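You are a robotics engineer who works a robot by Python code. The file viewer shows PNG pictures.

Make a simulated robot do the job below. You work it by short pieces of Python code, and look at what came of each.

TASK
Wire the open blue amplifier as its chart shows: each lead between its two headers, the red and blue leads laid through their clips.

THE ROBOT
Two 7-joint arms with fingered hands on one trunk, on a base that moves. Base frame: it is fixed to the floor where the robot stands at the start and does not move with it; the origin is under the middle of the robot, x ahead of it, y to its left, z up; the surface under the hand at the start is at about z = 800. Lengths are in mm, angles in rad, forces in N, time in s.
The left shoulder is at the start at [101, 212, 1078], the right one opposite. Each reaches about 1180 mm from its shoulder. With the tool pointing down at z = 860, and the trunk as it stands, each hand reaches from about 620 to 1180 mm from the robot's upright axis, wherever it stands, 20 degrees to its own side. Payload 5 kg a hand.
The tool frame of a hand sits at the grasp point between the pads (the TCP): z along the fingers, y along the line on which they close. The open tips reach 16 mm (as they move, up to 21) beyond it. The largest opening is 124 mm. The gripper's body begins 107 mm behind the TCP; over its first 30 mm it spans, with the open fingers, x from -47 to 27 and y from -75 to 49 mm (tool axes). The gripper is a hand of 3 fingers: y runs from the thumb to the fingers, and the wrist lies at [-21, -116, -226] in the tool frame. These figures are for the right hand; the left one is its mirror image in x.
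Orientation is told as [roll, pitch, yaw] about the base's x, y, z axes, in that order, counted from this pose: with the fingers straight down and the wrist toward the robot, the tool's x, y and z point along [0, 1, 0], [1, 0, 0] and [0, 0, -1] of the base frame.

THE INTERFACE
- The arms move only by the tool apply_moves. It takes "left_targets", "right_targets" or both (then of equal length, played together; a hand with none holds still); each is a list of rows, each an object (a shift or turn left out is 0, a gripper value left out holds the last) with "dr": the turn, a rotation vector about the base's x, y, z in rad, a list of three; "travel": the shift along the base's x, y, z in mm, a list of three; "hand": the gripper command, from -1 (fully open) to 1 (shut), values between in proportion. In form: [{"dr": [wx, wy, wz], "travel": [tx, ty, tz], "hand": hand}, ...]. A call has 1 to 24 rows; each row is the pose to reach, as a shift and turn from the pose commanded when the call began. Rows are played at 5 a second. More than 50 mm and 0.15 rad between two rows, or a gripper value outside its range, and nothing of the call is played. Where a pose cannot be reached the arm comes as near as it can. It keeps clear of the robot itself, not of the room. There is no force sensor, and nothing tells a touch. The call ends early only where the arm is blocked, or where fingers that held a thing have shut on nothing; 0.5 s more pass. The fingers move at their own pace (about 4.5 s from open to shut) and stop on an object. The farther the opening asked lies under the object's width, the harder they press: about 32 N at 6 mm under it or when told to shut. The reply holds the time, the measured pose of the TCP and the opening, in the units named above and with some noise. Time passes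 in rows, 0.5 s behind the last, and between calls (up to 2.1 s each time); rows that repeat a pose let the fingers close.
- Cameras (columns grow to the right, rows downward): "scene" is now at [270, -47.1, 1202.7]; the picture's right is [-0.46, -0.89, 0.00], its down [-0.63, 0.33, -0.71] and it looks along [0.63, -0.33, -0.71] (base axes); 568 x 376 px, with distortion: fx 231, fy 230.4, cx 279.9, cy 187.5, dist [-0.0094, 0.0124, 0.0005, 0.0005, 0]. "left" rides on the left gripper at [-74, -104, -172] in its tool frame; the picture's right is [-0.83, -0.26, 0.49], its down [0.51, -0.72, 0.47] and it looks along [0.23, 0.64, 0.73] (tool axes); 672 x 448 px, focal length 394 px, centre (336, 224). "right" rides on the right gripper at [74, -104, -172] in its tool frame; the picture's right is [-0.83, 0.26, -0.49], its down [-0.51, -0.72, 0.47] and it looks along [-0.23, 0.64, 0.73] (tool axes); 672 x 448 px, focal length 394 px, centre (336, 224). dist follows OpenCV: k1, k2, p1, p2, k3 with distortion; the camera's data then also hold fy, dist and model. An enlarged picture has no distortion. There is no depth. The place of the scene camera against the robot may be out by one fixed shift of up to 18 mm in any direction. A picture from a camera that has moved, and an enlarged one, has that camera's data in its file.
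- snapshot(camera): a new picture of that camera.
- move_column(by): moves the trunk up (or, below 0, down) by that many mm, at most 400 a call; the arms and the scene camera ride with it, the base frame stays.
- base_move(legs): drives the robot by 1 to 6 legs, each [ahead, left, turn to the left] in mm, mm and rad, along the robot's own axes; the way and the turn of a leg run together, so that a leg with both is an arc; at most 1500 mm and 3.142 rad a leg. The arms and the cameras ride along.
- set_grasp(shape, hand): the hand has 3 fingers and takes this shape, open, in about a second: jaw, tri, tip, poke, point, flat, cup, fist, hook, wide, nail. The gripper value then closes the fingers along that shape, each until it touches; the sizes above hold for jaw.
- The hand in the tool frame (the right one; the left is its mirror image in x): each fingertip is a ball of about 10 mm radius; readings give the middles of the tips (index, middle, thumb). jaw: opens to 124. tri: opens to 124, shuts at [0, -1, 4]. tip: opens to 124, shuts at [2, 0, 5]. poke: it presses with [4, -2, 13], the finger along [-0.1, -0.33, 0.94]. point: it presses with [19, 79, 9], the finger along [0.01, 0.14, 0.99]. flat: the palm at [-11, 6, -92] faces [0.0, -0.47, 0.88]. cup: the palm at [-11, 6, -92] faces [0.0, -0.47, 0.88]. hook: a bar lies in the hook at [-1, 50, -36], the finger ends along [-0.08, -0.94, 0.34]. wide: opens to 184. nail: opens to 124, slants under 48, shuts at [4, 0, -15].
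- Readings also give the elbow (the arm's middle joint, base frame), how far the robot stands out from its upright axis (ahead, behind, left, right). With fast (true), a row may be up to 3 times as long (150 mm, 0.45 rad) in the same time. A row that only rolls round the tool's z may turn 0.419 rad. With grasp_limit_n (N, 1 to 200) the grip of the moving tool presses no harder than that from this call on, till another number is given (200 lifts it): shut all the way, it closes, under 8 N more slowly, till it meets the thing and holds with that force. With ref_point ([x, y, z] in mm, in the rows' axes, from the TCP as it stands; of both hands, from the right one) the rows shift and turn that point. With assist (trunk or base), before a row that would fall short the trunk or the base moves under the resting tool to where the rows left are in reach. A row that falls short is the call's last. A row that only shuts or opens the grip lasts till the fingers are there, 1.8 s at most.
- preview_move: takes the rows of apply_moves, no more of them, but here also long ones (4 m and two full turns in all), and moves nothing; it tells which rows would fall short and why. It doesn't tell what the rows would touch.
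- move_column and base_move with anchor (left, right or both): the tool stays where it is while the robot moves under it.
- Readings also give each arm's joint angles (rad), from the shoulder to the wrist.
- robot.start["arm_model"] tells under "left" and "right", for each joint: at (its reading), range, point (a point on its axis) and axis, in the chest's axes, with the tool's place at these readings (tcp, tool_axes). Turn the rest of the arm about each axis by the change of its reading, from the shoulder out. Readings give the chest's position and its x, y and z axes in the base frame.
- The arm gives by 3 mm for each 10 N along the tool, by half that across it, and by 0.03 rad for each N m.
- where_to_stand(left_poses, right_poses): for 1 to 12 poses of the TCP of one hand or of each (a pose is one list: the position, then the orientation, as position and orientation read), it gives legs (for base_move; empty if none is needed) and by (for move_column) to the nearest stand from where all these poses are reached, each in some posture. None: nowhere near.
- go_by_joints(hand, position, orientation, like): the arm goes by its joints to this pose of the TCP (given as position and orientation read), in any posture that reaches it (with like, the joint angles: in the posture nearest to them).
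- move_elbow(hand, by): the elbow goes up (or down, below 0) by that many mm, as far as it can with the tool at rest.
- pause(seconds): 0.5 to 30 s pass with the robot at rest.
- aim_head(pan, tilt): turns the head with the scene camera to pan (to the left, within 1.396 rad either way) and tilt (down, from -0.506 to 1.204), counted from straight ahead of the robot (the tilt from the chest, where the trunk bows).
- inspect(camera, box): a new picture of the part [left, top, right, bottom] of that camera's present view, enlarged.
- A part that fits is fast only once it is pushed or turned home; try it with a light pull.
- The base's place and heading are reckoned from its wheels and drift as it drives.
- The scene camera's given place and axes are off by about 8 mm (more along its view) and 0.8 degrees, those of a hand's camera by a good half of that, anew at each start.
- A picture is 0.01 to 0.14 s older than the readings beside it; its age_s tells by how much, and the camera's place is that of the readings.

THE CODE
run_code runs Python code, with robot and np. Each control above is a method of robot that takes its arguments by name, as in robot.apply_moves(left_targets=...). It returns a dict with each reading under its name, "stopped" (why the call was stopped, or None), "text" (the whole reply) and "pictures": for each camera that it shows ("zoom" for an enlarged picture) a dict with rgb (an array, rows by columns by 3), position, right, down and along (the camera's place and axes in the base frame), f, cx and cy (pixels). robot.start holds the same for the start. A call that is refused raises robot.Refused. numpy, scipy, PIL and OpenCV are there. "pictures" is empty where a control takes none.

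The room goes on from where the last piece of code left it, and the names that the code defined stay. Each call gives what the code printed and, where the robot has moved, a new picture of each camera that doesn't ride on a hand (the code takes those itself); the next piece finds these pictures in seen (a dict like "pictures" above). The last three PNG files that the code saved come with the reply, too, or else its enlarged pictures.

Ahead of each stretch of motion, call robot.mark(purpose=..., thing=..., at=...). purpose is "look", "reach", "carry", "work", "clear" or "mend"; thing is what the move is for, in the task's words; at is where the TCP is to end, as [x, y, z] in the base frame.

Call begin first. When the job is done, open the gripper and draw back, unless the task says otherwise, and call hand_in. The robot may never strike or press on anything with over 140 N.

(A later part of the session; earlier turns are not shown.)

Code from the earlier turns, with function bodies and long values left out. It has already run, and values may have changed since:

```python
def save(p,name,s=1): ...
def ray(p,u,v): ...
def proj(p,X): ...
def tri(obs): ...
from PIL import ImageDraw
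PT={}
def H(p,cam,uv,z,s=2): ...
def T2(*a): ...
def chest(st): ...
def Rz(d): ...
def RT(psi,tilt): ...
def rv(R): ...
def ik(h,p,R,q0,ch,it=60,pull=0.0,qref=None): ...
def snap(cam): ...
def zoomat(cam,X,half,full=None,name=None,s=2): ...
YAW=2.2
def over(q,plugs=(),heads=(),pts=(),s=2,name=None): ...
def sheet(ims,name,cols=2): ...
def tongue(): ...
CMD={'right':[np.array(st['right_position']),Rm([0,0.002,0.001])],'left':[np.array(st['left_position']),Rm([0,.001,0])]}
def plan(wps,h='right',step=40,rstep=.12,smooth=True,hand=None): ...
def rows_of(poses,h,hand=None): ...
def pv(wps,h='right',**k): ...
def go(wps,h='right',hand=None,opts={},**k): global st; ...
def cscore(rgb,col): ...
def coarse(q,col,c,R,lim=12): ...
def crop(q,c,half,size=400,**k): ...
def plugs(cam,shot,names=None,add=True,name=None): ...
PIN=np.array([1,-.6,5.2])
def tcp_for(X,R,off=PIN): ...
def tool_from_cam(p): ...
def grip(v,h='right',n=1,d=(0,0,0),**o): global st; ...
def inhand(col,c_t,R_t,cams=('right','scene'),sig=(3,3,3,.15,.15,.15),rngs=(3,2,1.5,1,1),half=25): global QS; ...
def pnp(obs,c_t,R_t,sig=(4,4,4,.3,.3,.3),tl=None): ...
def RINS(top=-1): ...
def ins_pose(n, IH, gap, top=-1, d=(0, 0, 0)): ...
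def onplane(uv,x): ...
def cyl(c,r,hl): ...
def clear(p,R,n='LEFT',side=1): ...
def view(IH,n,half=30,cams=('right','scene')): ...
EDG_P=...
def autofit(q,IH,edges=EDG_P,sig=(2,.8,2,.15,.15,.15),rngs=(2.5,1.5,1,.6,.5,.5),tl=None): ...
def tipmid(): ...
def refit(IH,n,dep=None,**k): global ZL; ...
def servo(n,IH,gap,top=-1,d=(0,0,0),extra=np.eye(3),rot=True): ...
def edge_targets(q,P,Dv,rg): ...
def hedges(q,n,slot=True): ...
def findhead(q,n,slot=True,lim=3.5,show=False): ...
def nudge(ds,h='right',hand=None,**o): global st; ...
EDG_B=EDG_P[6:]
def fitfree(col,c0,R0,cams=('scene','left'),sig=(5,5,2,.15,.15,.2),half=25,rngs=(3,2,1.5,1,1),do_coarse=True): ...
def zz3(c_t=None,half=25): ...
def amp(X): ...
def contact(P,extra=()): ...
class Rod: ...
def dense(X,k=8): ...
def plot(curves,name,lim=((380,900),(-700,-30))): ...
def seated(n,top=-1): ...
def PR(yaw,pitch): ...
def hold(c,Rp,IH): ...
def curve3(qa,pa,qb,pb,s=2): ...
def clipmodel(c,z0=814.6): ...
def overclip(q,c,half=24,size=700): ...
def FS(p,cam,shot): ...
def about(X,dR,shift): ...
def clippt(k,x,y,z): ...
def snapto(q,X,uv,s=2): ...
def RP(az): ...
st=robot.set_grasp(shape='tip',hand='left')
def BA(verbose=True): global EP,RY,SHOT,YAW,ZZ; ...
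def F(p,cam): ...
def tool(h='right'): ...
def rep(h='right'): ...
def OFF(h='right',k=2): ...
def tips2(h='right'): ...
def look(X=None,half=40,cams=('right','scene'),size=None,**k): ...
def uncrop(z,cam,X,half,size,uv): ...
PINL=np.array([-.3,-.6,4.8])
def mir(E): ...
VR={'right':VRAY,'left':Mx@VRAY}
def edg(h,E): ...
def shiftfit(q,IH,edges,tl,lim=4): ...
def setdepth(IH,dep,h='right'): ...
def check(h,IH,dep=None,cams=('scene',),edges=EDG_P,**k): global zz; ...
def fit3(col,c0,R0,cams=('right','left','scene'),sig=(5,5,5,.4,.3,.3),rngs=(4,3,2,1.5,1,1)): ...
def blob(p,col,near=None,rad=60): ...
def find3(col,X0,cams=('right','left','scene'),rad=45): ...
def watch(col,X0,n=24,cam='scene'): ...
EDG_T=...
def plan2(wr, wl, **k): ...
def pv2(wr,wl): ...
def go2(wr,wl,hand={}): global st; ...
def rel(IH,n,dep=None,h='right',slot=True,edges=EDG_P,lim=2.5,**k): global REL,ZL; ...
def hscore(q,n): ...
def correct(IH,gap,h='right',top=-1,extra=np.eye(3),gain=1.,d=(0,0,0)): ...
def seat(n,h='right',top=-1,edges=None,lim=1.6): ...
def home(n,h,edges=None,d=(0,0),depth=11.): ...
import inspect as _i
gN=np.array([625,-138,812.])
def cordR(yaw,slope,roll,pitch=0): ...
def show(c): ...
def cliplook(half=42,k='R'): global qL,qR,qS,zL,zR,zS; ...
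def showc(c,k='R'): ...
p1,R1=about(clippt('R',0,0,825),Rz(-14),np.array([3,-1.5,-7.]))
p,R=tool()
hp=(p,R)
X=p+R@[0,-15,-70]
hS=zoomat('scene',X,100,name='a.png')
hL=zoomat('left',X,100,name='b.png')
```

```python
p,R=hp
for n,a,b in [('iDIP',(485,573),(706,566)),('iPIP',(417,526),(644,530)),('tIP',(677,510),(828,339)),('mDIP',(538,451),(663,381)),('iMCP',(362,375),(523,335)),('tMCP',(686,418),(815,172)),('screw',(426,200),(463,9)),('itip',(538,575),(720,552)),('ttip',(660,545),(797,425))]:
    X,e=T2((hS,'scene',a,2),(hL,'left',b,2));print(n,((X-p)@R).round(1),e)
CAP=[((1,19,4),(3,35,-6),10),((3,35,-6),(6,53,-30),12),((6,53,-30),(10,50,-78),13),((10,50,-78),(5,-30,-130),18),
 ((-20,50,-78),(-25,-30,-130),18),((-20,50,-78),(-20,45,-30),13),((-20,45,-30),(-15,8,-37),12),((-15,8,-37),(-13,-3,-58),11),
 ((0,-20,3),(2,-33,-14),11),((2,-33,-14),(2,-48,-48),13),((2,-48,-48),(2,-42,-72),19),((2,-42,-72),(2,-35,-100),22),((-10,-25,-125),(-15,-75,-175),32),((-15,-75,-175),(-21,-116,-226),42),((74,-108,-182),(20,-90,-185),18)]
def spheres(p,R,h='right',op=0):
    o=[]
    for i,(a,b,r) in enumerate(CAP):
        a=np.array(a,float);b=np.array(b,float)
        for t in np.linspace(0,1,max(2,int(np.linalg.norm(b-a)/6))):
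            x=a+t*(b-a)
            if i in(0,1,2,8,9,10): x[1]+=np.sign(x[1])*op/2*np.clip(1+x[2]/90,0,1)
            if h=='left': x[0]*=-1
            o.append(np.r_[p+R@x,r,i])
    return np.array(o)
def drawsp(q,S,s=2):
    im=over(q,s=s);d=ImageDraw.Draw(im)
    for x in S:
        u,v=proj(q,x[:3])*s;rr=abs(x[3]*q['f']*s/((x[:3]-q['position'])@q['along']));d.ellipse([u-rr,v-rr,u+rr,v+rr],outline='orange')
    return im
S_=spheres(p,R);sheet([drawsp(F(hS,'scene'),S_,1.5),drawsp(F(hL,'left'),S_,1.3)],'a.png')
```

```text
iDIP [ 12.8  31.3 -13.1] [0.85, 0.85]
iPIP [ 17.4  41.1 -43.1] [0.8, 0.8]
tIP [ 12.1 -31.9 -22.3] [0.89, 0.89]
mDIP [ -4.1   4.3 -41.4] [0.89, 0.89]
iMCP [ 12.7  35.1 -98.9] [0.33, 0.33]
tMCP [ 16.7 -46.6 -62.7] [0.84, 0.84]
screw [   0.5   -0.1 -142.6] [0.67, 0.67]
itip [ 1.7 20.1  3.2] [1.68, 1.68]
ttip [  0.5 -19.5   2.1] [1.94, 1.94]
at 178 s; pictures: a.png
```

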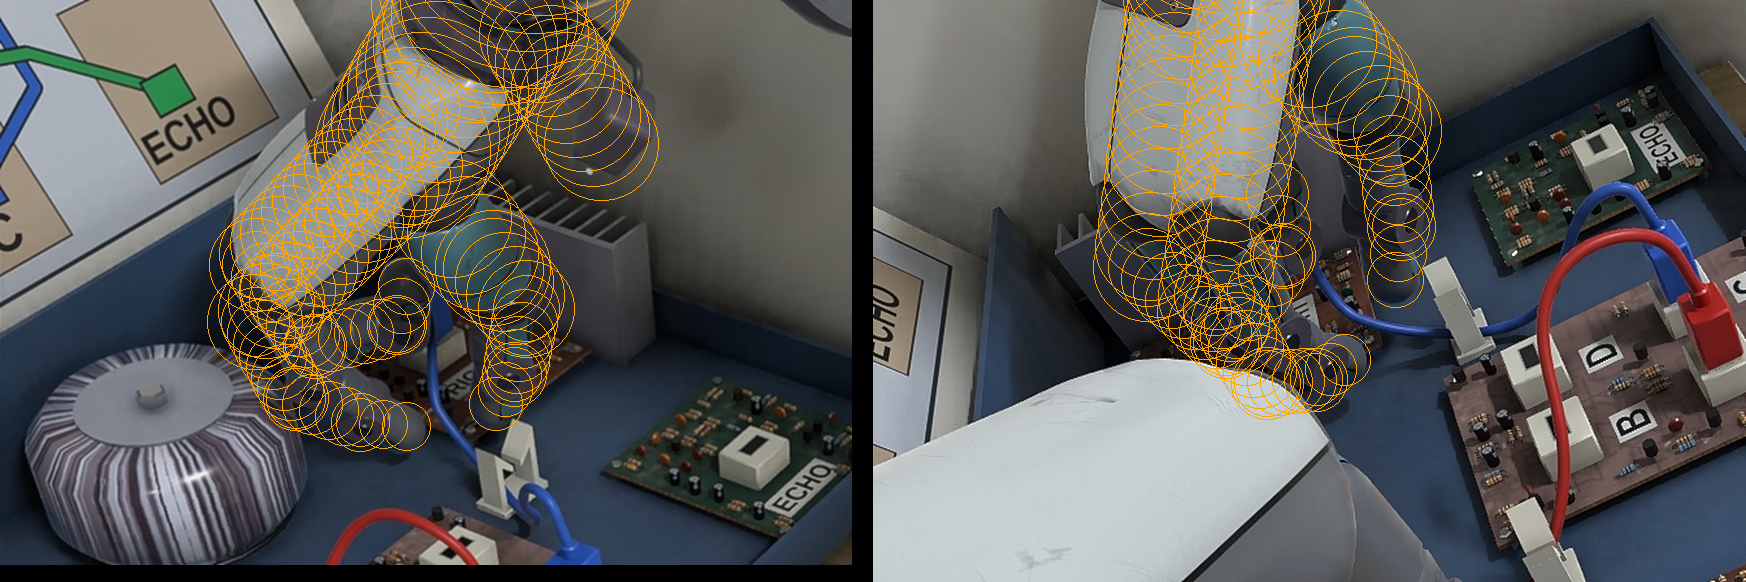

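```python
CAP=[((1.5,19,3),(2.5,30,-13),9.5),((2.5,30,-13),(5.5,40,-43),12.5),((5.5,40,-43),(9,32,-92),13.5),((9,32,-95),(5,-35,-135),19),
 ((-20,32,-95),(-25,-35,-135),19),((-20,32,-92),(-19,40,-43),13.5),((-19,40,-43),(-15,4,-41),12.5),((-15,4,-41),(-13,-4,-58),11),
 ((0.5,-19,2),(-1,-31,-22),11.5),((-1,-31,-22),(0,-46,-62),14),((0,-46,-62),(0,-44,-80),19),((0,-44,-80),(0,-40,-105),22),((-10,-25,-125),(-15,-75,-175),32),((-15,-75,-175),(-21,-116,-226),42),((74,-108,-182),(20,-90,-185),19)]
p0,R0=CMD['right']
W=[(p0+[-2,4,28],None,12),(np.array([605,-530,925.]),None,25),(np.array([560,-525,960.]),RT(50,-25),30)]
pv(W);go(W,'right')
zS=zoomat('scene',np.array([610,-490,870.]),110,name='a.png')
zR=zoomat('right',np.array([580,-490,860.]),115,name='b.png')
zL=zoomat('left',np.array([600,-490,870.]),110,name='c.png')
```

```text
10 every row is in reach
right fingertips at the last pose, as now bent (base frame): [[573.0, -509.0, 954.0], [547.0, -518.0, 1018.0], [547.0, -541.0, 957.0]]
right t 180.1 pos [560.0, -524.4, 958.5] err [ 0.1 -0.3 -0.9] [-0.1  0.1 -0.3] w 18.5 tips [[1.6, 18.8, 4.8], [0.3, -20.7, 3.1]] 
  q [2.243, 0.906, -1.85, 1.564, 1.904, -0.677, -1.004] elb [-12.0, -589.5, 1237.5]
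at 180 s; pictures: scene, a.png, b.png, c.png
```

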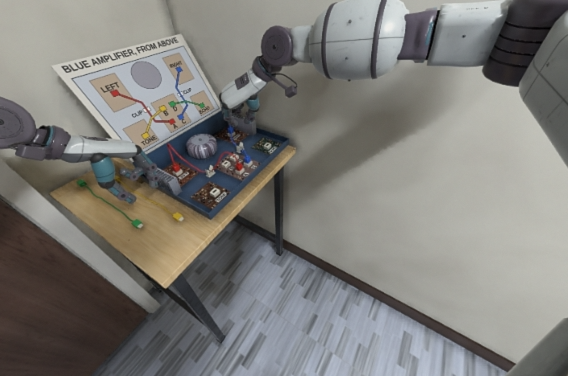

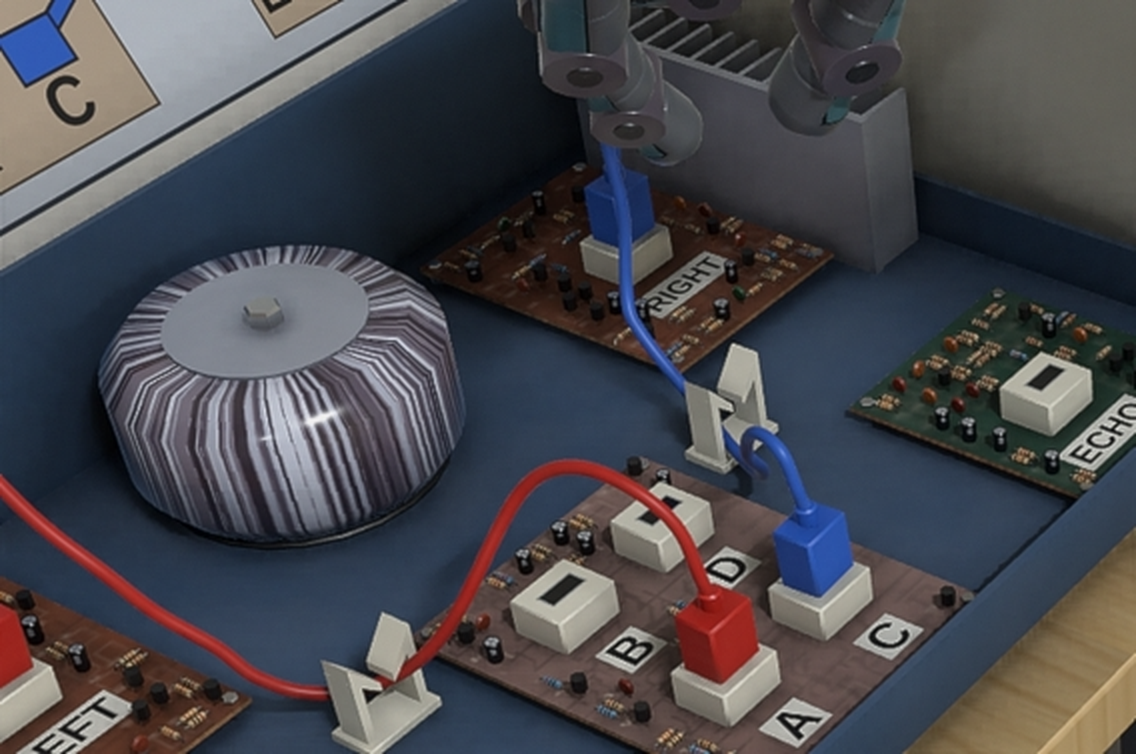

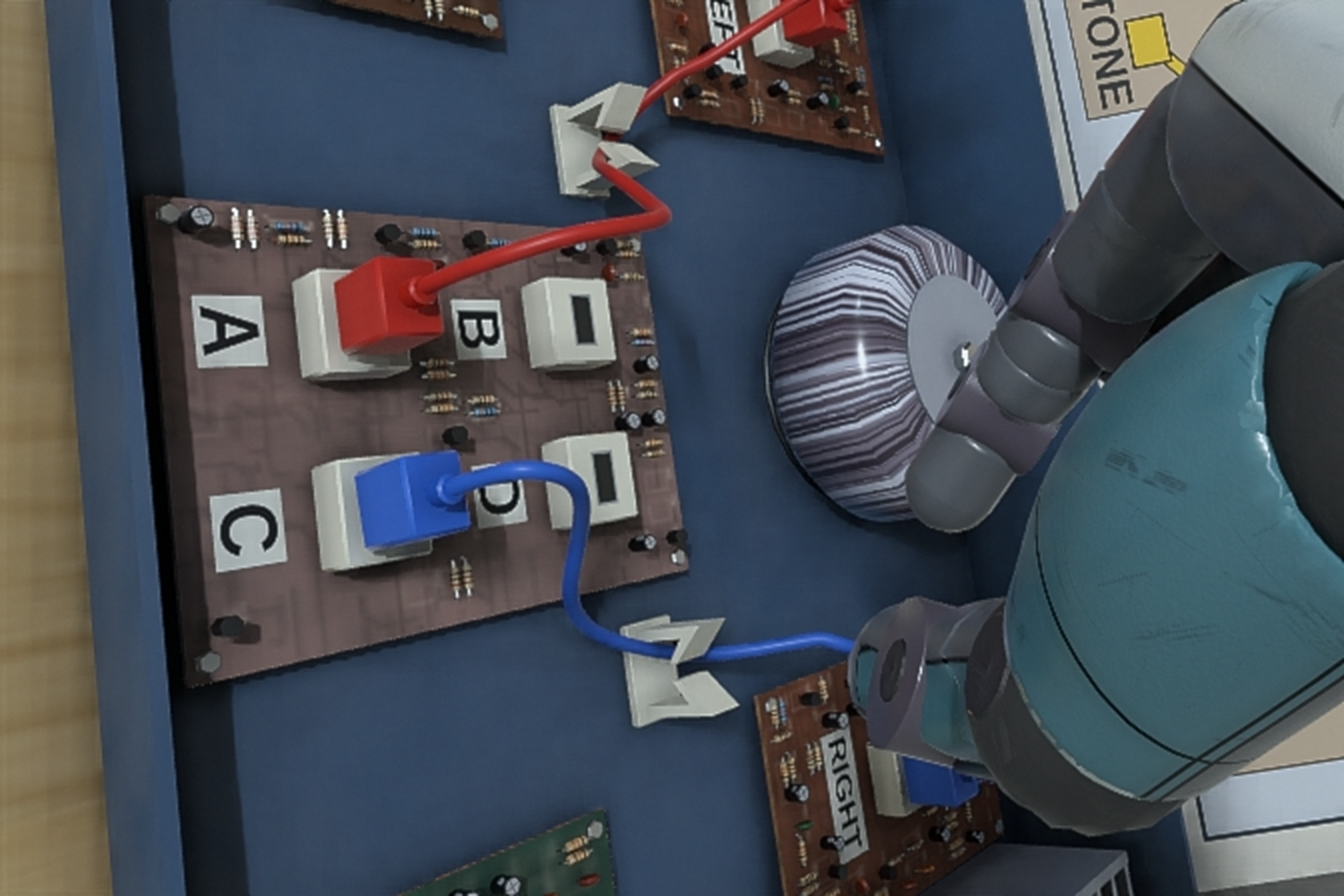

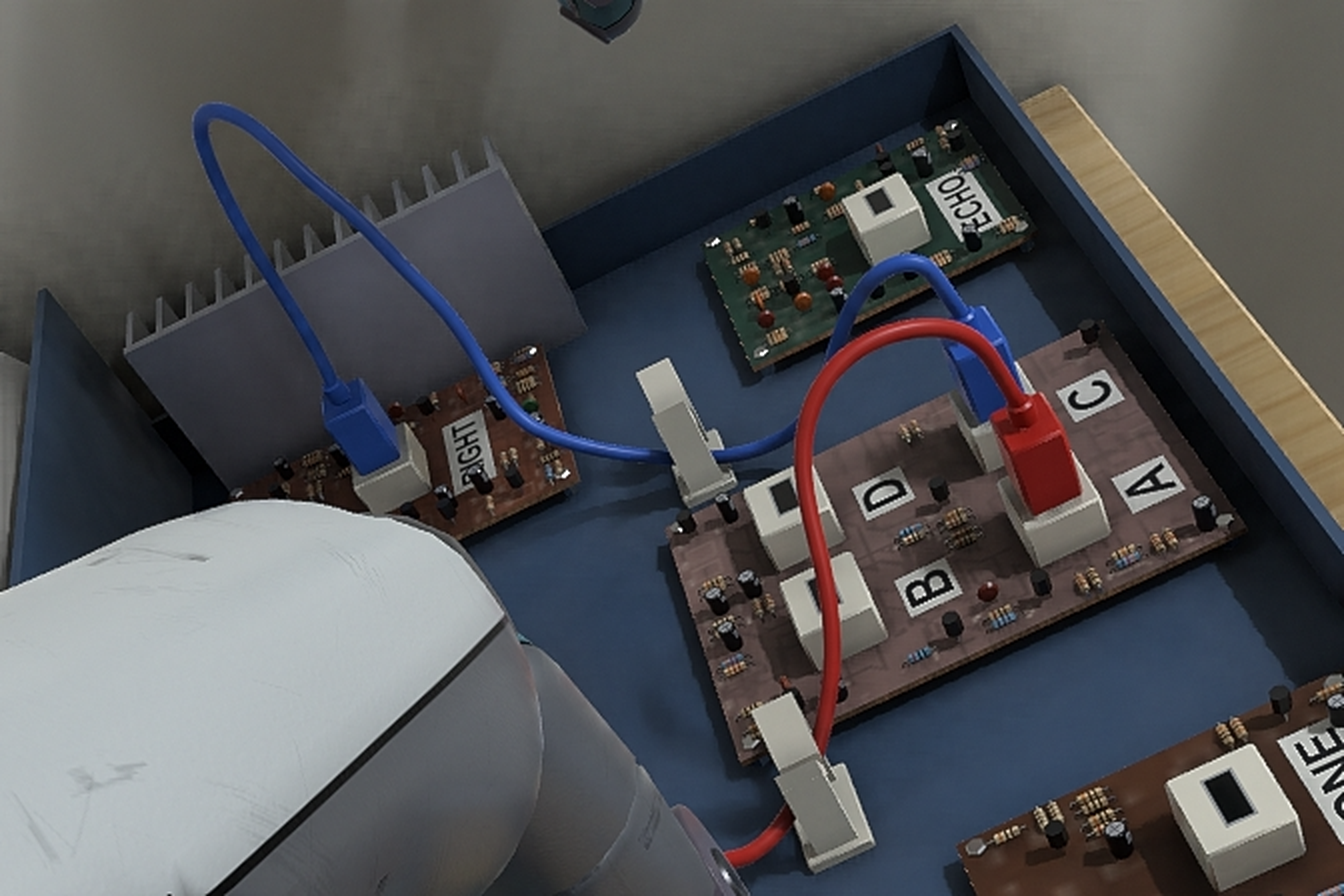

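```python
qS,qR,qL=F(zS,'scene'),F(zR,'right'),F(zL,'left')
def curveN(qa,pa,qb,pb,s=2,n=200):
    A=dense(np.array(pa,float)/s,6);B=dense(np.array(pb,float)/s,30)
    ra=np.array([ray(qa,*u)[1] for u in A]);rb=np.array([ray(qb,*u)[1] for u in B]);nr=np.cross(ra,qb['position']-qa['position']);nr/=np.linalg.norm(nr,axis=1)[:,None]
    C=np.abs(nr@rb.T);C+=2e-3*np.abs(np.linspace(0,1,len(A))[:,None]-np.linspace(0,1,len(B)));D=C.copy()
    for i in range(1,len(A)): D[i]+=np.minimum.accumulate(D[i-1])
    j=len(B);o=[]
    for i in range(len(A)-1,-1,-1):
        j=int(np.argmin(D[i,:j]))+1;o.append(tri([(qa,*A[i]),(qb,*B[j-1])])[0])
    return np.array(o[::-1])
redA=curveN(qL,[(1020,405),(1000,365),(975,340),(930,328),(880,335),(840,360),(812,405),(804,460),(812,520),(826,580),(832,640),(828,700),(820,750)],qR,[(420,290),(470,270),(520,252),(570,237),(620,226),(655,218),(664,213),(650,202),(630,186),(612,173),(600,160),(606,142)])
bluC=curveN(qL,[(962,315),(945,285),(925,266),(900,262),(870,280),(848,315),(833,355),(820,400),(795,430),(760,447),(725,456)],qR,[(448,490),(480,478),(520,470),(555,473),(578,488),(581,520),(574,560),(571,595),(583,622),(615,640),(660,651)])
bluR=curveN(qL,[(668,457),(600,449),(545,433),(505,398),(470,345),(430,295),(380,242),(320,188)],qS,[(690,392),(660,358),(637,326),(626,290),(625,230),(617,180),(608,145),(600,100)])
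print(redA[::6].round(),bluC[::6].round(),bluR[::6].round())
def line(*P): return np.concatenate([np.linspace(a,b,12) for a,b in zip(P[:-1],P[1:])])
bluR=np.r_[bluR,line(bluR[-1],H(zL,'left',(210,112),932),PT['RIGHT']+[0,0,60],PT['RIGHT']+[0,0,20])]
redL=line(clippt('L',5,0,826),(640,-372,850),(672,-345,915),(685,-335,930),PT['LEFT']+[0,0,20])
def boxpts(c,hs): return c+np.array([[i,j,k] for i in(-1,0,1) for j in(-1,0,1) for k in(-1,0,1)])*hs
OBS=dict(redA=(redA,2),bluC=(bluC,2),bluR=(bluR,2),redL=(redL,2),pA=(boxpts(PT['A']+[0,0,10],(7,9,10)),0),pC=(boxpts(PT['C']+[0,0,10],(7,9,10)),0),
  clips=(np.r_[boxpts(clippt('L',0,0,836),(5,12,6.5)),boxpts(clippt('R',0,0,836),(5,12,6.5))],0),trafo=(np.array([[714+45*np.cos(a),-463+45*np.sin(a),862] for a in np.linspace(0,6.3,30)]),8),
  wall=(np.linspace((466,-255,835),(478,-680,835),80),1))
def clr(p,R,h,op=0,k=3):
    S=spheres(p,R,h,op);o=[]
    for n,(P,r) in OBS.items():
        D=np.linalg.norm(S[:,None,:3]-P[None],axis=2)-S[:,3:4]-r;i=np.unravel_index(D.argmin(),D.shape)[0];o.append((round(float(D.min())),n,int(S[i,4])))
    return sorted(o)[:k]
ch=chest(st)
for n in 'DB':
  for h,psi,tl in [('right',92,-20),('right',92,-30),('right',92,-40),('right',92,25),('right',2,-35),('right',2,-20),('right',2,30),('left',-88,20),('left',-88,30),('left',-88,40),('left',-88,-25),('left',2,-30)]:
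    R=RT(psi,tl);p=tcp_for(PT[n]+[0,0,13],R,PIN);q,e,m,P=ik(h,p,R,st[h+'_joint angles'],ch)
    print(n,h,psi,tl,clr(p,R,h),clr(p,R,h,8,1),'ik',round(e,3),round(m,2),'q4',q[3].round(2),'elb',P[3].round(),'wr',P[5].round())
```

```text
[[ 523. -450.  857.]
 [ 524. -450.  869.]
 [ 528. -448.  878.]
 [ 537. -446.  887.]
 [ 547. -443.  892.]
 [ 557. -440.  892.]
 [ 566. -436.  887.]
 [ 573. -433.  878.]
 [ 577. -426.  868.]
 [ 579. -418.  858.]
 [ 583. -411.  847.]
 [ 590. -405.  837.]
 [ 596. -401.  828.]] [[ 526. -495.  857.]
 [ 527. -494.  867.]
 [ 530. -494.  874.]
 [ 535. -495.  877.]
 [ 544. -499.  874.]
 [ 552. -515.  859.]
 [ 559. -522.  846.]
 [ 567. -524.  835.]
 [ 577. -531.  825.]
 [ 588. -537.  821.]
 [ 599. -542.  820.]] [[ 614. -540.  831.]
 [ 630. -546.  835.]
 [ 641. -548.  846.]
 [ 647. -552.  858.]
 [ 648. -556.  873.]
 [ 651. -559.  888.]
 [ 656. -562.  905.]
 [ 660. -565.  916.]]
D right 92 -20 [(-2, 'redA', 2), (11, 'bluC', 8), (20, 'clips', 8)] [(-4, 'redA', 2)] ik 0.0 0.57 q4 1.1 elb [  99. -549. 1150.] wr [ 530. -609. 1068.]
D right 92 -30 [(-4, 'redA', 2), (8, 'bluC', 9), (20, 'clips', 8)] [(-5, 'redA', 2)] ik 0.0 0.57 q4 1.22 elb [  59. -565. 1136.] wr [ 492. -611. 1055.]
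D right 92 -40 [(-5, 'redA', 2), (4, 'bluC', 9), (20, 'clips', 8)] [(-7, 'redA', 2)] ik 0.0 0.54 q4 1.31 elb [  23. -575. 1116.] wr [ 457. -612. 1035.]
D right 92 25 [(13, 'bluC', 8), (15, 'clips', 9), (17, 'redA', 1)] [(11, 'bluC', 8)] ik 0.167 0.12 q4 0.43 elb [ 258. -414. 1146.] wr [ 663. -575. 1066.]
D right 2 -35 [(-5, 'redA', 10), (7, 'bluC', 9), (14, 'pC', 9)] [(-5, 'redA', 10)] ik 0.0 0.61 q4 1.71 elb [  89. -557. 1202.] wr [ 465. -382. 1045.]
D right 2 -20 [(0, 'bluC', 9), (12, 'redA', 10), (16, 'pC', 9)] [(-1, 'bluC', 9)] ik 0.0 0.51 q4 1.64 elb [  76. -561. 1236.] wr [ 467. -439. 1068.]
D right 2 30 [(-11, 'bluC', 9), (14, 'pC', 9), (17, 'bluR', 5)] [(-13, 'bluC', 9)] ik 0.0 0.48 q4 1.21 elb [  55. -570. 1165.] wr [ 474. -631. 1032.]
D left -88 20 [(-5, 'redA', 10), (7, 'bluC', 1), (21, 'clips', 1)] [(-5, 'redA', 10)] ik 0.0 0.57 q4 1.3 elb [ 509.   63. 1086.] wr [ 520. -379. 1067.]
D left -88 30 [(-10, 'redA', 10), (4, 'bluC', 1), (22, 'clips', 0)] [(-11, 'redA', 10)] ik 0.0 0.56 q4 1.37 elb [ 507.   61. 1082.] wr [ 482. -381. 1054.]
D left -88 40 [(-14, 'redA', 10), (1, 'bluC', 1), (22, 'clips', 0)] [(-14, 'redA', 10)] ik 0.0 0.55 q4 1.41 elb [ 502.   56. 1075.] wr [ 447. -382. 1034.]
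D left -88 -25 [(12, 'bluC', 0), (14, 'clips', 1), (19, 'redA', 9)] [(10, 'bluC', 0)] ik 0.001 0.43 q4 0.71 elb [ 477.   12. 1067.] wr [ 696. -373. 1044.]
D left 2 -30 [(1, 'redA', 10), (6, 'bluC', 9), (14, 'pC', 9)] [(1, 'redA', 10)] ik 0.0 0.54 q4 1.44 elb [468.  76. 975.] wr [ 464. -364. 1033.]
B right 92 -20 [(-9, 'redA', 1), (16, 'bluC', 9), (19, 'clips', 1)] [(-7, 'redA', 1)] ik 0.0 0.59 q4 1.22 elb [  94. -552. 1153.] wr [ 528. -566. 1068.]
B right 92 -30 [(-6, 'redA', 1), (8, 'bluC', 9), (20, 'clips', 1)] [(-6, 'redA', 6)] ik 0.0 0.6 q4 1.33 elb [  55. -567. 1138.] wr [ 490. -567. 1055.]
B right 92 -40 [(-13, 'redA', 6), (-1, 'bluC', 10), (20, 'clips', 0)] [(-13, 'redA', 6)] ik 0.0 0.58 q4 1.42 elb [  20. -576. 1118.] wr [ 455. -568. 1035.]
B right 92 25 [(-6, 'redA', 1), (12, 'clips', 1), (32, 'redL', 5)] [(-6, 'redA', 0)] ik 0.099 0.12 q4 0.43 elb [ 268. -399. 1140.] wr [ 679. -544. 1057.]
B right 2 -35 [(4, 'redA', 6), (14, 'pA', 9), (23, 'clips', 1)] [(4, 'redA', 6)] ik 0.0 0.63 q4 1.76 elb [ 104. -549. 1198.] wr [ 463. -338. 1045.]
B right 2 -20 [(-7, 'redA', 9), (15, 'pA', 9), (29, 'clips', 1)] [(-7, 'redA', 9)] ik 0.001 0.55 q4 1.71 elb [  86. -557. 1231.] wr [ 465. -395. 1068.]
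B right 2 30 [(6, 'bluC', 10), (13, 'redA', 9), (14, 'pA', 9)] [(6, 'bluC', 10)] ik 0.001 0.54 q4 1.32 elb [  52. -572. 1172.] wr [ 472. -587. 1033.]
B left -88 20 [(-10, 'redA', 8), (8, 'bluC', 2), (20, 'clips', 8)] [(-9, 'redA', 8)] ik 0.0 0.66 q4 1.44 elb [ 524.  107. 1082.] wr [ 519. -335. 1067.]
B left -88 30 [(-6, 'redA', 8), (1, 'bluC', 2), (20, 'clips', 8)] [(-6, 'redA', 8)] ik 0.0 0.65 q4 1.5 elb [ 521.  104. 1077.] wr [ 481. -337. 1054.]
B left -88 40 [(-6, 'bluC', 2), (-4, 'redA', 7), (18, 'pC', 2)] [(-7, 'bluC', 2)] ik 0.0 0.64 q4 1.55 elb [ 517.   98. 1069.] wr [ 446. -338. 1033.]
B left -88 -25 [(-3, 'redA', 8), (16, 'clips', 8), (32, 'bluC', 1)] [(-6, 'redA', 8)] ik 0.0 0.57 q4 0.92 elb [ 501.   70. 1053.] wr [ 694. -329. 1044.]
B left 2 -30 [(2, 'redA', 9), (14, 'pA', 9), (22, 'clips', 6)] [(2, 'redA', 9)] ik 0.0 0.61 q4 1.57 elb [479. 118. 965.] wr [ 463. -320. 1033.]
at 180 s; pictures: none, as the robot has not moved
```

```python
for n,h,psi,tls in [('D','right',2,(-31,-28,-25)),('B','right',2,(5,12,18,24)),('ECHO','left',-88,(40,48,56)),('TONE','left',-88,(42,50))]:
  for tl in tls:
    R=RT(psi,tl);p=tcp_for(PT[n]+[0,0,13],R,PIN);q,e,m,P=ik(h,p,R,st[h+'_joint angles'],ch)
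    print(n,h,psi,tl,clr(p,R,h,-4 if psi==2 else 0),clr(p,R,h,4 if psi==2 else 8,1),'ik',round(e,3),round(m,2),'q',q.round(2),'elb',P[3].round(),'wr',P[5].round())
for tl in (-30,-36,-42):
    R=RT(YAW-90,tl);p=tcp_for(gN,R,PINL);q,e,m,P=ik('left',p,R,st['left_joint angles'],ch);print(tl,round(e,3),round(m,2),q.round(2),P[3].round(),P[5].round())
print(PT['blueN'],PT['greenN'])
R=RT(-88,52);pv([(np.array([500,-400,960.]),R),(tcp_for(PT['ECHO']+[0,0,50],R,PINL),R),(tcp_for(PT['ECHO']+[0,0,5],R,PINL),R)],'left')
zz=look(np.array([740,-160,810.]),190,('scene','left'))
Rc_=snap('right');save(Rc_,'c.png',2)
```

```text
D right 2 -31 [(-1, 'redA', 10), (6, 'bluC', 9), (16, 'pC', 9)] [(0, 'redA', 10)] ik 0.001 0.59 q [ 2.16  0.7  -1.98  1.7   0.68 -0.95  0.72] elb [  84. -559. 1212.] wr [ 465. -397. 1053.]
D right 2 -28 [(3, 'redA', 10), (4, 'bluC', 9), (16, 'pC', 9)] [(3, 'bluC', 9)] ik 0.001 0.57 q [ 2.18  0.7  -2.    1.68  0.74 -0.9   0.72] elb [  82. -560. 1218.] wr [ 466. -408. 1058.]
D right 2 -25 [(3, 'bluC', 9), (6, 'redA', 10), (16, 'pC', 9)] [(2, 'bluC', 9)] ik 0.0 0.55 q [ 2.2   0.71 -2.02  1.67  0.8  -0.85  0.71] elb [  79. -560. 1225.] wr [ 466. -419. 1062.]
B right 2 5 [(-5, 'redA', 9), (18, 'pA', 9), (27, 'bluC', 9)] [(-5, 'redA', 9)] ik 0.0 0.42 q [ 2.29  0.72 -2.14  1.55  1.6  -0.49  0.35] elb [  70. -562. 1253.] wr [ 469. -495. 1072.]
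B right 2 12 [(1, 'redA', 9), (17, 'pA', 9), (22, 'bluC', 9)] [(1, 'redA', 9)] ik 0.0 0.49 q [ 2.23  0.75 -2.07  1.49  1.85 -0.5   0.13] elb [  62. -567. 1232.] wr [ 470. -522. 1065.]
B right 2 18 [(6, 'redA', 9), (17, 'bluC', 9), (17, 'pA', 9)] [(5, 'redA', 9)] ik 0.0 0.57 q [ 2.17  0.76 -2.    1.44  2.03 -0.54 -0.02] elb [  56. -571. 1211.] wr [ 470. -545. 1056.]
B right 2 24 [(10, 'redA', 9), (12, 'bluC', 10), (16, 'pA', 9)] [(9, 'redA', 9)] ik 0.0 0.64 q [ 2.1   0.77 -1.93  1.38  2.18 -0.59 -0.15] elb [  53. -572. 1191.] wr [ 471. -567. 1045.]
ECHO left -88 40 [(28, 'wall', 1), (64, 'bluC', 9), (66, 'pC', 9)] [(28, 'wall', 1)] ik 0.0 0.25 q [ 1.86 -0.15 -1.6   1.07  0.52 -0.99  0.27] elb [ 428.  -64. 1088.] wr [ 392. -502. 1034.]
ECHO left -88 48 [(23, 'wall', 1), (65, 'bluC', 9), (66, 'pC', 9)] [(23, 'wall', 1)] ik 0.0 0.23 q [ 1.84 -0.17 -1.64  1.09  0.37 -1.03  0.31] elb [ 422.  -69. 1082.] wr [ 367. -503. 1013.]
ECHO left -88 56 [(17, 'wall', 2), (66, 'bluC', 9), (66, 'pC', 9)] [(17, 'wall', 2)] ik 0.0 0.22 q [ 1.82 -0.19 -1.68  1.1   0.22 -1.08  0.34] elb [ 413.  -74. 1072.] wr [ 345. -504.  990.]
TONE left -88 42 [(25, 'wall', 1), (65, 'pA', 1), (65, 'redA', 5)] [(25, 'wall', 1)] ik 0.0 0.57 q [ 1.75  0.43 -1.57  1.94  0.32 -1.27  0.38] elb [ 532.  191. 1048.] wr [ 374. -222. 1029.]
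TONE left -88 50 [(20, 'wall', 1), (65, 'pA', 1), (67, 'redA', 5)] [(20, 'wall', 1)] ik 0.0 0.56 q [ 1.73  0.41 -1.61  1.95  0.17 -1.33  0.37] elb [ 527.  182. 1038.] wr [ 350. -223. 1008.]
-30 0.0 0.84 [ 1.59  0.75 -1.19  1.39  1.96 -1.17 -0.46] [ 517.  354. 1032.] [ 755.  -19. 1001.]
-36 0.0 0.78 [ 1.59  0.72 -1.19  1.31  2.05 -1.23 -0.48] [ 518.  341. 1027.] [774. -18. 986.]
-42 0.0 0.71 [ 1.58  0.69 -1.17  1.23  2.12 -1.3  -0.49] [ 517.  327. 1019.] [791. -18. 969.]
[ 482.272 -169.952  807.517] [ 624.377 -138.371  807.585]
18 every row is in reach
left fingertips at the last pose, as now bent (base frame): [[529.0, -642.0, 835.0], [488.0, -611.0, 885.0], [526.0, -582.0, 838.0]]
at 180 s; pictures: scene, a.png, c.png
```

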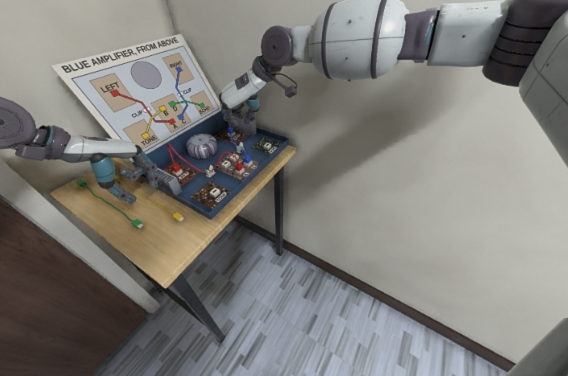

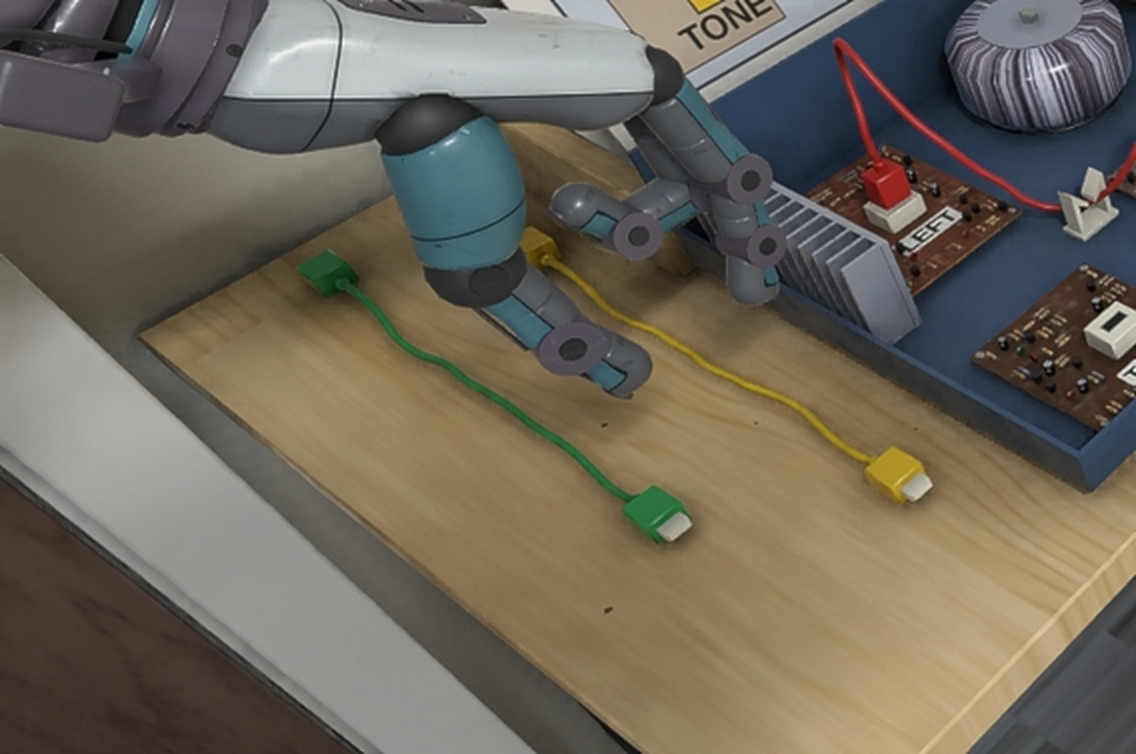

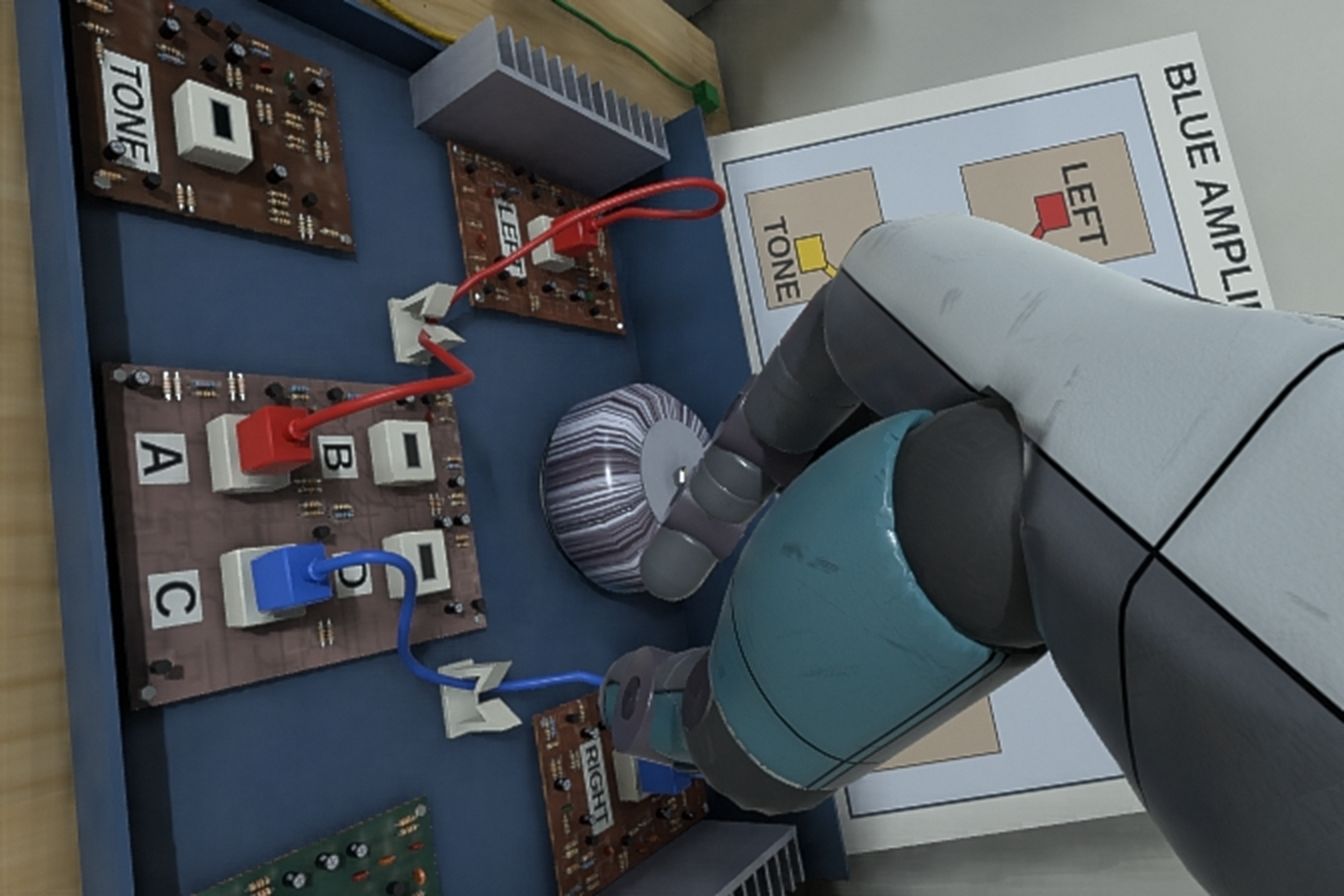

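```python
Rpk=RT(YAW-90,-36);pk=tcp_for(gN,Rpk,PINL)
robot.mark(purpose='reach',thing='green lead plug',at=list(map(float,pk)))
go([(pk+[4,0,32],Rpk,25)],'left',hand=.36)
cG,RG=fitfree('green',np.array([625,-138,807.3]),Rz(180+YAW),('left',));print(cG,np.degrees(rv(RG@Rz(180).T)))
```

```text
left t 181.8 pos [631.6, -138.7, 848.3] err [-0.2 -0.   0.2] [-0.1 -0.2 -0. ] w 38.9 tips [[-1.5, 29.6, 5.3], [0.1, -30.9, 3.4]] 
  q [1.613, 0.728, -1.166, 1.33, 2.042, -1.258, -0.442] elb [520.3, 342.0, 1038.9]
coarse [array([ 626.166, -139.83 ,  807.3  ])]
  fit green 39 pts, med 0.1 x [ 0.74 -0.77 -0.54] [-7.6 -7.6 -2.1]
[ 625.398 -139.088  806.763] ypr [-179.82    -7.68    -7.491]
[ 625.398 -139.088  806.763] [ 7.468  7.681 -0.323]
at 182 s; pictures: scene, a.png
```

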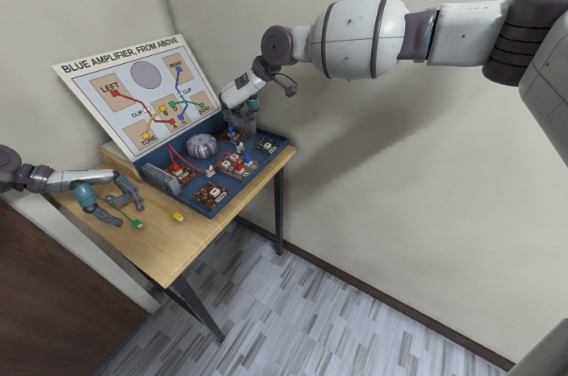

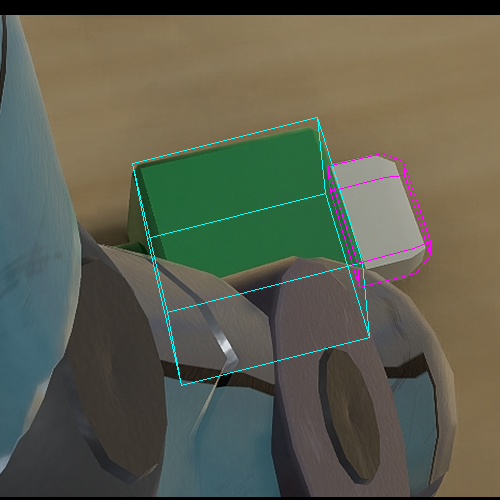

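```python
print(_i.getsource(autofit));print(EDG_P,EDG_T,EDG_B);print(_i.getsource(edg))
cG,RG=fitfree('green',np.array([625,-138,807.3]),Rz(180+YAW),('scene',),sig=(5,5,.01,.001,.001,.2))
q=F(zoomat('left',cG,25),'left')
c2_,R2_=autofit(q,shiftfit(q,(cG,RG),edg('left',EDG_P),(np.zeros(3),np.eye(3))),edges=edg('left',EDG_P),tl=(np.zeros(3),np.eye(3)),sig=(3,3,3,.002,.002,.05))
d=c2_-q['position'];c2_=c2_+d*(807.3-c2_[2])/d[2];print(c2_,np.degrees(rv(R2_@Rz(180).T)))
zz=look(cG,30,('left','scene'),600,plugs=[(c2_,R2_)])
```

```text
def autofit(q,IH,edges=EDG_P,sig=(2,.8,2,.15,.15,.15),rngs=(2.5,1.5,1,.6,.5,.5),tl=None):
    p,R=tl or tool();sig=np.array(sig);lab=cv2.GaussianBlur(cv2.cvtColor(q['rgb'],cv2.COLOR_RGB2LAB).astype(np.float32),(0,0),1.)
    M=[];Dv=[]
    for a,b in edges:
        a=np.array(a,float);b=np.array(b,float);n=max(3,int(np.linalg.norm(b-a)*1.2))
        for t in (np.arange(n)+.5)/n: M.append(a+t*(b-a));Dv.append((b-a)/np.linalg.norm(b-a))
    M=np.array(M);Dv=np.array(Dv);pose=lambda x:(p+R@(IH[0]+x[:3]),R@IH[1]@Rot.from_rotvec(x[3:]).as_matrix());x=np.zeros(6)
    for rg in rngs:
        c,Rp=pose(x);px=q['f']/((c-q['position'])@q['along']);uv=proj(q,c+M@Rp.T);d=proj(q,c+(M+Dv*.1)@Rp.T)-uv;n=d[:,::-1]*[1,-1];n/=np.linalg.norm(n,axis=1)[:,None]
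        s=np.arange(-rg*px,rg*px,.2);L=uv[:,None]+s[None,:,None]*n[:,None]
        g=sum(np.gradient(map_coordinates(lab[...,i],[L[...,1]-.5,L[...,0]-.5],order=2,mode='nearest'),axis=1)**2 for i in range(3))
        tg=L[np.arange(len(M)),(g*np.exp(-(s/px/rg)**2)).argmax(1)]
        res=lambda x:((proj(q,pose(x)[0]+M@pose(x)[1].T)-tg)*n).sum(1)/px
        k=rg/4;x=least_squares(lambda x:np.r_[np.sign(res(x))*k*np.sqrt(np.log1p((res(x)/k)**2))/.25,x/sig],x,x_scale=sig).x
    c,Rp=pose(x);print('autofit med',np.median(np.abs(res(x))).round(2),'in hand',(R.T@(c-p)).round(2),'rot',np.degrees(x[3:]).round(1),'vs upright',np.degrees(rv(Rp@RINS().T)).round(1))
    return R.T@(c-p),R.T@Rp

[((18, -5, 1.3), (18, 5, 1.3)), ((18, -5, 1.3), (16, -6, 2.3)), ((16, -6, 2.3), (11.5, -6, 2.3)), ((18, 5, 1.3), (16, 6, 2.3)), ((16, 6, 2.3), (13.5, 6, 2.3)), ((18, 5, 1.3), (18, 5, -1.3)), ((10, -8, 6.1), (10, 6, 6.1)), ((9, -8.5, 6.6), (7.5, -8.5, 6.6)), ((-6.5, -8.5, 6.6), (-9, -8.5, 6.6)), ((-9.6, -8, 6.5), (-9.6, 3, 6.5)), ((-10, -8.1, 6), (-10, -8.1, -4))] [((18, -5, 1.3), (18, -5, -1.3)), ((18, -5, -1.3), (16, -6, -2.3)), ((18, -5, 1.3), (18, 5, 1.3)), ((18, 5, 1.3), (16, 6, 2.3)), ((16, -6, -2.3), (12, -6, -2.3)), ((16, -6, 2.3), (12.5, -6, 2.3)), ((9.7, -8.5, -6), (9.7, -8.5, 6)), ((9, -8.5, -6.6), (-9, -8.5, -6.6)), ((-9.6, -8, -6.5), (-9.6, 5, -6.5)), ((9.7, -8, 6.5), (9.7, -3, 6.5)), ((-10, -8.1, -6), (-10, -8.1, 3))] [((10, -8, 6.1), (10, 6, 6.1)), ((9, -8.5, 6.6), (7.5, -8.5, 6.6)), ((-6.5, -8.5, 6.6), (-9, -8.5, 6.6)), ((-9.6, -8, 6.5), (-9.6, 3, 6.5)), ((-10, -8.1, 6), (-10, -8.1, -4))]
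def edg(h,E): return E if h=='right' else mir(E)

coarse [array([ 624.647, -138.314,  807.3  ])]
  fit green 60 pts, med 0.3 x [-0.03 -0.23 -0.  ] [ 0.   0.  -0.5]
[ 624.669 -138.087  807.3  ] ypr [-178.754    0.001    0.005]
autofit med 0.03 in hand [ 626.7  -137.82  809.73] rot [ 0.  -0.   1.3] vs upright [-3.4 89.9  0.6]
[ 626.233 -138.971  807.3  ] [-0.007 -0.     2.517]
at 182 s; pictures: a.png, d.png
```

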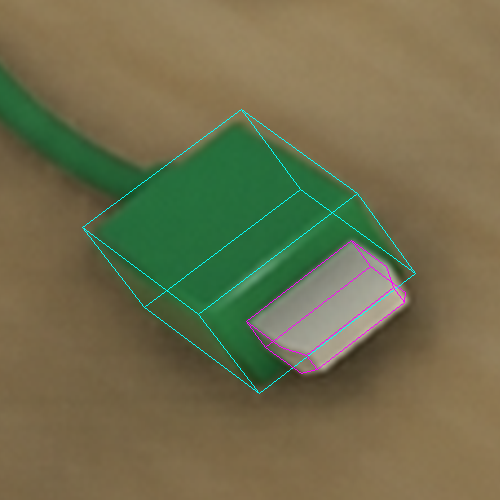

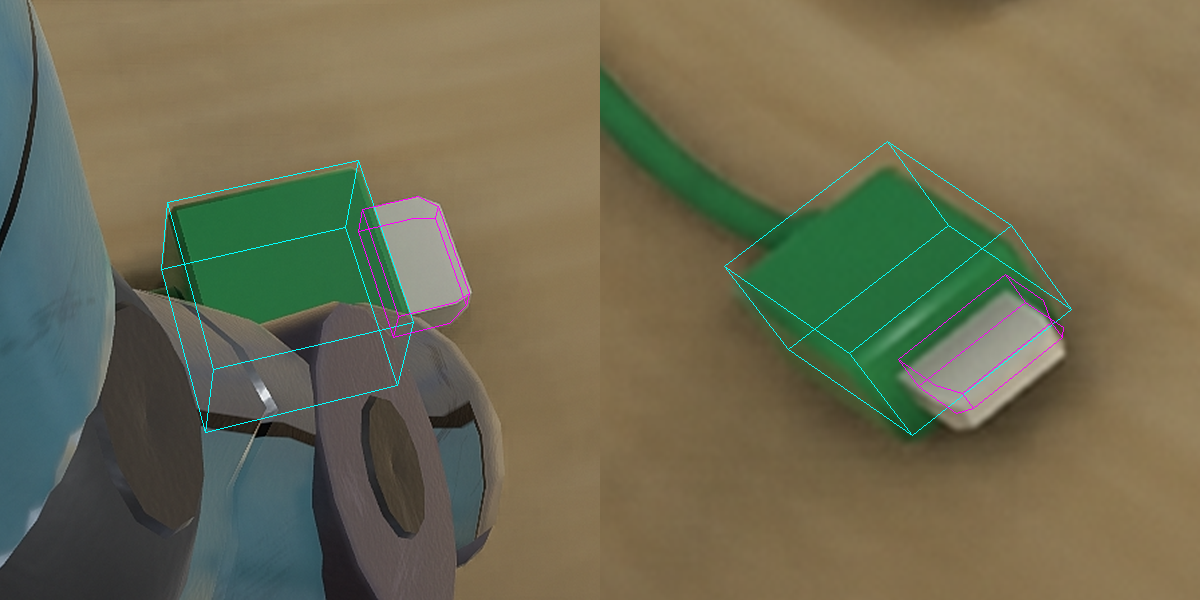

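```python
Rpk=RT(2.3-90,-36);pk=tcp_for(np.array([626.7,-138.8,811.9]),Rpk,PINL)-OFF('left',3)*.7
go([(pk+[0,0,8],Rpk,14),(pk,Rpk,6)],'left',hand=.45,smooth=False)
grip(1,'left',n=3)
p,R=tool('left');IHg=(R.T@(c2_-p),R.T@R2_)
IHg=check('left',IHg,None);print(IHg, (R.T@(c2_-p))@VR['left'])
```

```text
left t 182.9 pos [630.2, -140.1, 815.7] err [ 0.7 -0.8 -0.3] [ 0.1 -0.1 -0.1] w 34.4 tips [[-1.1, 25.4, 5.2], [-0.8, -28.3, 4.5]] 
  q [1.574, 0.716, -1.161, 1.307, 2.025, -1.236, -0.468] elb [516.7, 339.8, 1021.9]
left t 185.1 pos [629.8, -140.1, 815.3] err [ 0.3 -0.8 -0.7] [ 0.1 -0.1 -0.1] w 13.0 tips [[-2.4, 15.4, 5.9], [-1.3, -15.8, 3.2]] 
  q [1.574, 0.716, -1.162, 1.309, 2.025, -1.236, -0.468] elb [516.7, 339.8, 1021.9]
autofit med 0.08 in hand [ 1.07 -0.65  8.41] rot [ 1.   1.5 -1.5] vs upright [-3.  88.4 -1.3]
free depth 6.901198789667023 tips 2.9872956417598835
(array([ 1.071, -0.652,  8.412]), array([[-0.794, -0.027, -0.607],
       [-0.019,  1.   , -0.019],
       [ 0.607, -0.003, -0.794]])) 6.9500339389077075
at 185 s; pictures: scene, d.png
```

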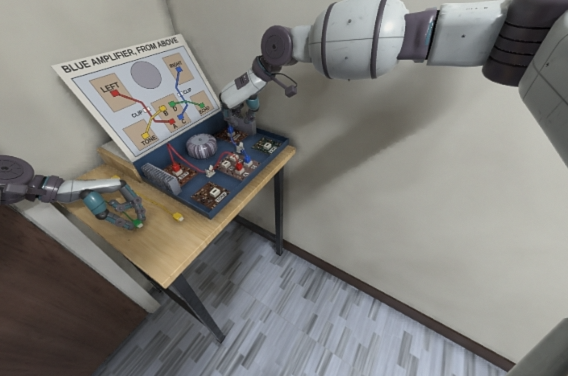

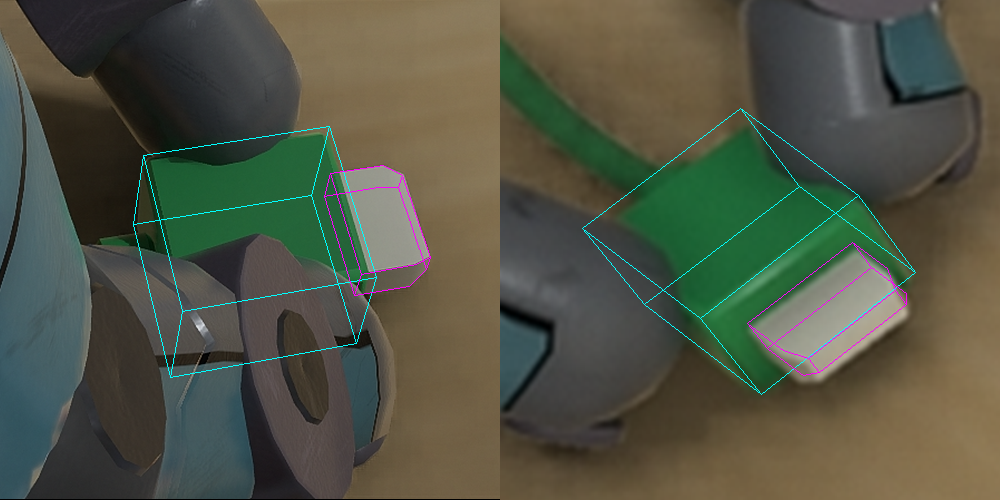

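```python
pl=CMD['left'][0]
WL=[(pl+[-3,0,45],None),(np.array([602,-141,1000.]),RT(YAW-90,-17)),(np.array([578,-143,1095.]),RT(YAW-90,-3)),(np.array([574,-144,1135.]),RT(YAW-90,0))]
WR=[(np.array([553,-505,962.]),RT(44,-26),20),(np.array([505,-365,962.]),RT(12,-31),24),(np.array([495,-275,955.]),RT(2,-32),10),(np.array([495,-238,950.]),RT(2,-32),12)]
pv2(WR,WL)
```

```text
24 every row is in reach
left fingertips at the last pose, as now bent (base frame): [[573.0, -160.0, 1130.0], [586.0, -140.0, 1204.0], [573.0, -128.0, 1132.0]]
right fingertips at the last pose, as now bent (base frame): [[514.0, -237.0, 944.0], [490.0, -218.0, 1005.0], [475.0, -239.0, 947.0]]
at 185 s; pictures: scene
```

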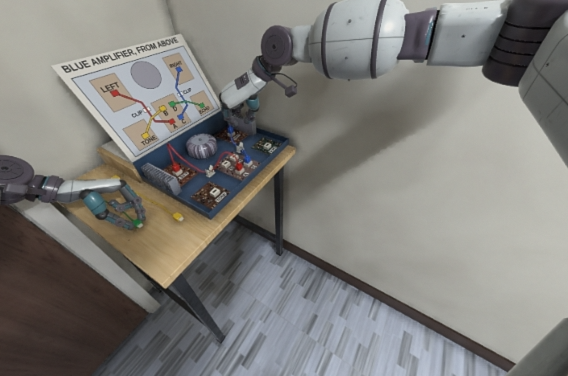

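```python
robot.mark(purpose='carry',thing='green lead (lift it so the other hand can take its far plug)',at=[574,-144,1135])
go2(WR,WL,hand={'right':.42})
Lc_=snap('left');Rc_=snap('right');save(Lc_,'a.png',2);save(Rc_,'b.png',2)
```

```text
right t 190.4 pos [493.8, -235.1, 948.7] err [-1.   2.3 -1. ] [ 0.2 -0.1  0.4] w 35.3 tips [[1.0, 28.4, 5.3], [-0.4, -28.4, 2.6]] 
  q [2.302, 0.503, -1.908, 2.159, 0.771, -1.459, 1.072] elb [158.7, -506.3, 1279.4]
left t 190.4 pos [574.2, -144.8, 1135.0] err [ 0.1 -0.8 -0.8] [-0.1  0.   0. ] w 13.1 tips [[-2.4, 15.4, 5.9], [-1.3, -15.8, 3.2]] 
  q [2.023, 0.843, -1.131, 1.874, 1.651, -1.311, -0.003] elb [539.8, 377.8, 1192.2]
at 191 s; pictures: scene, a.png, b.png
```

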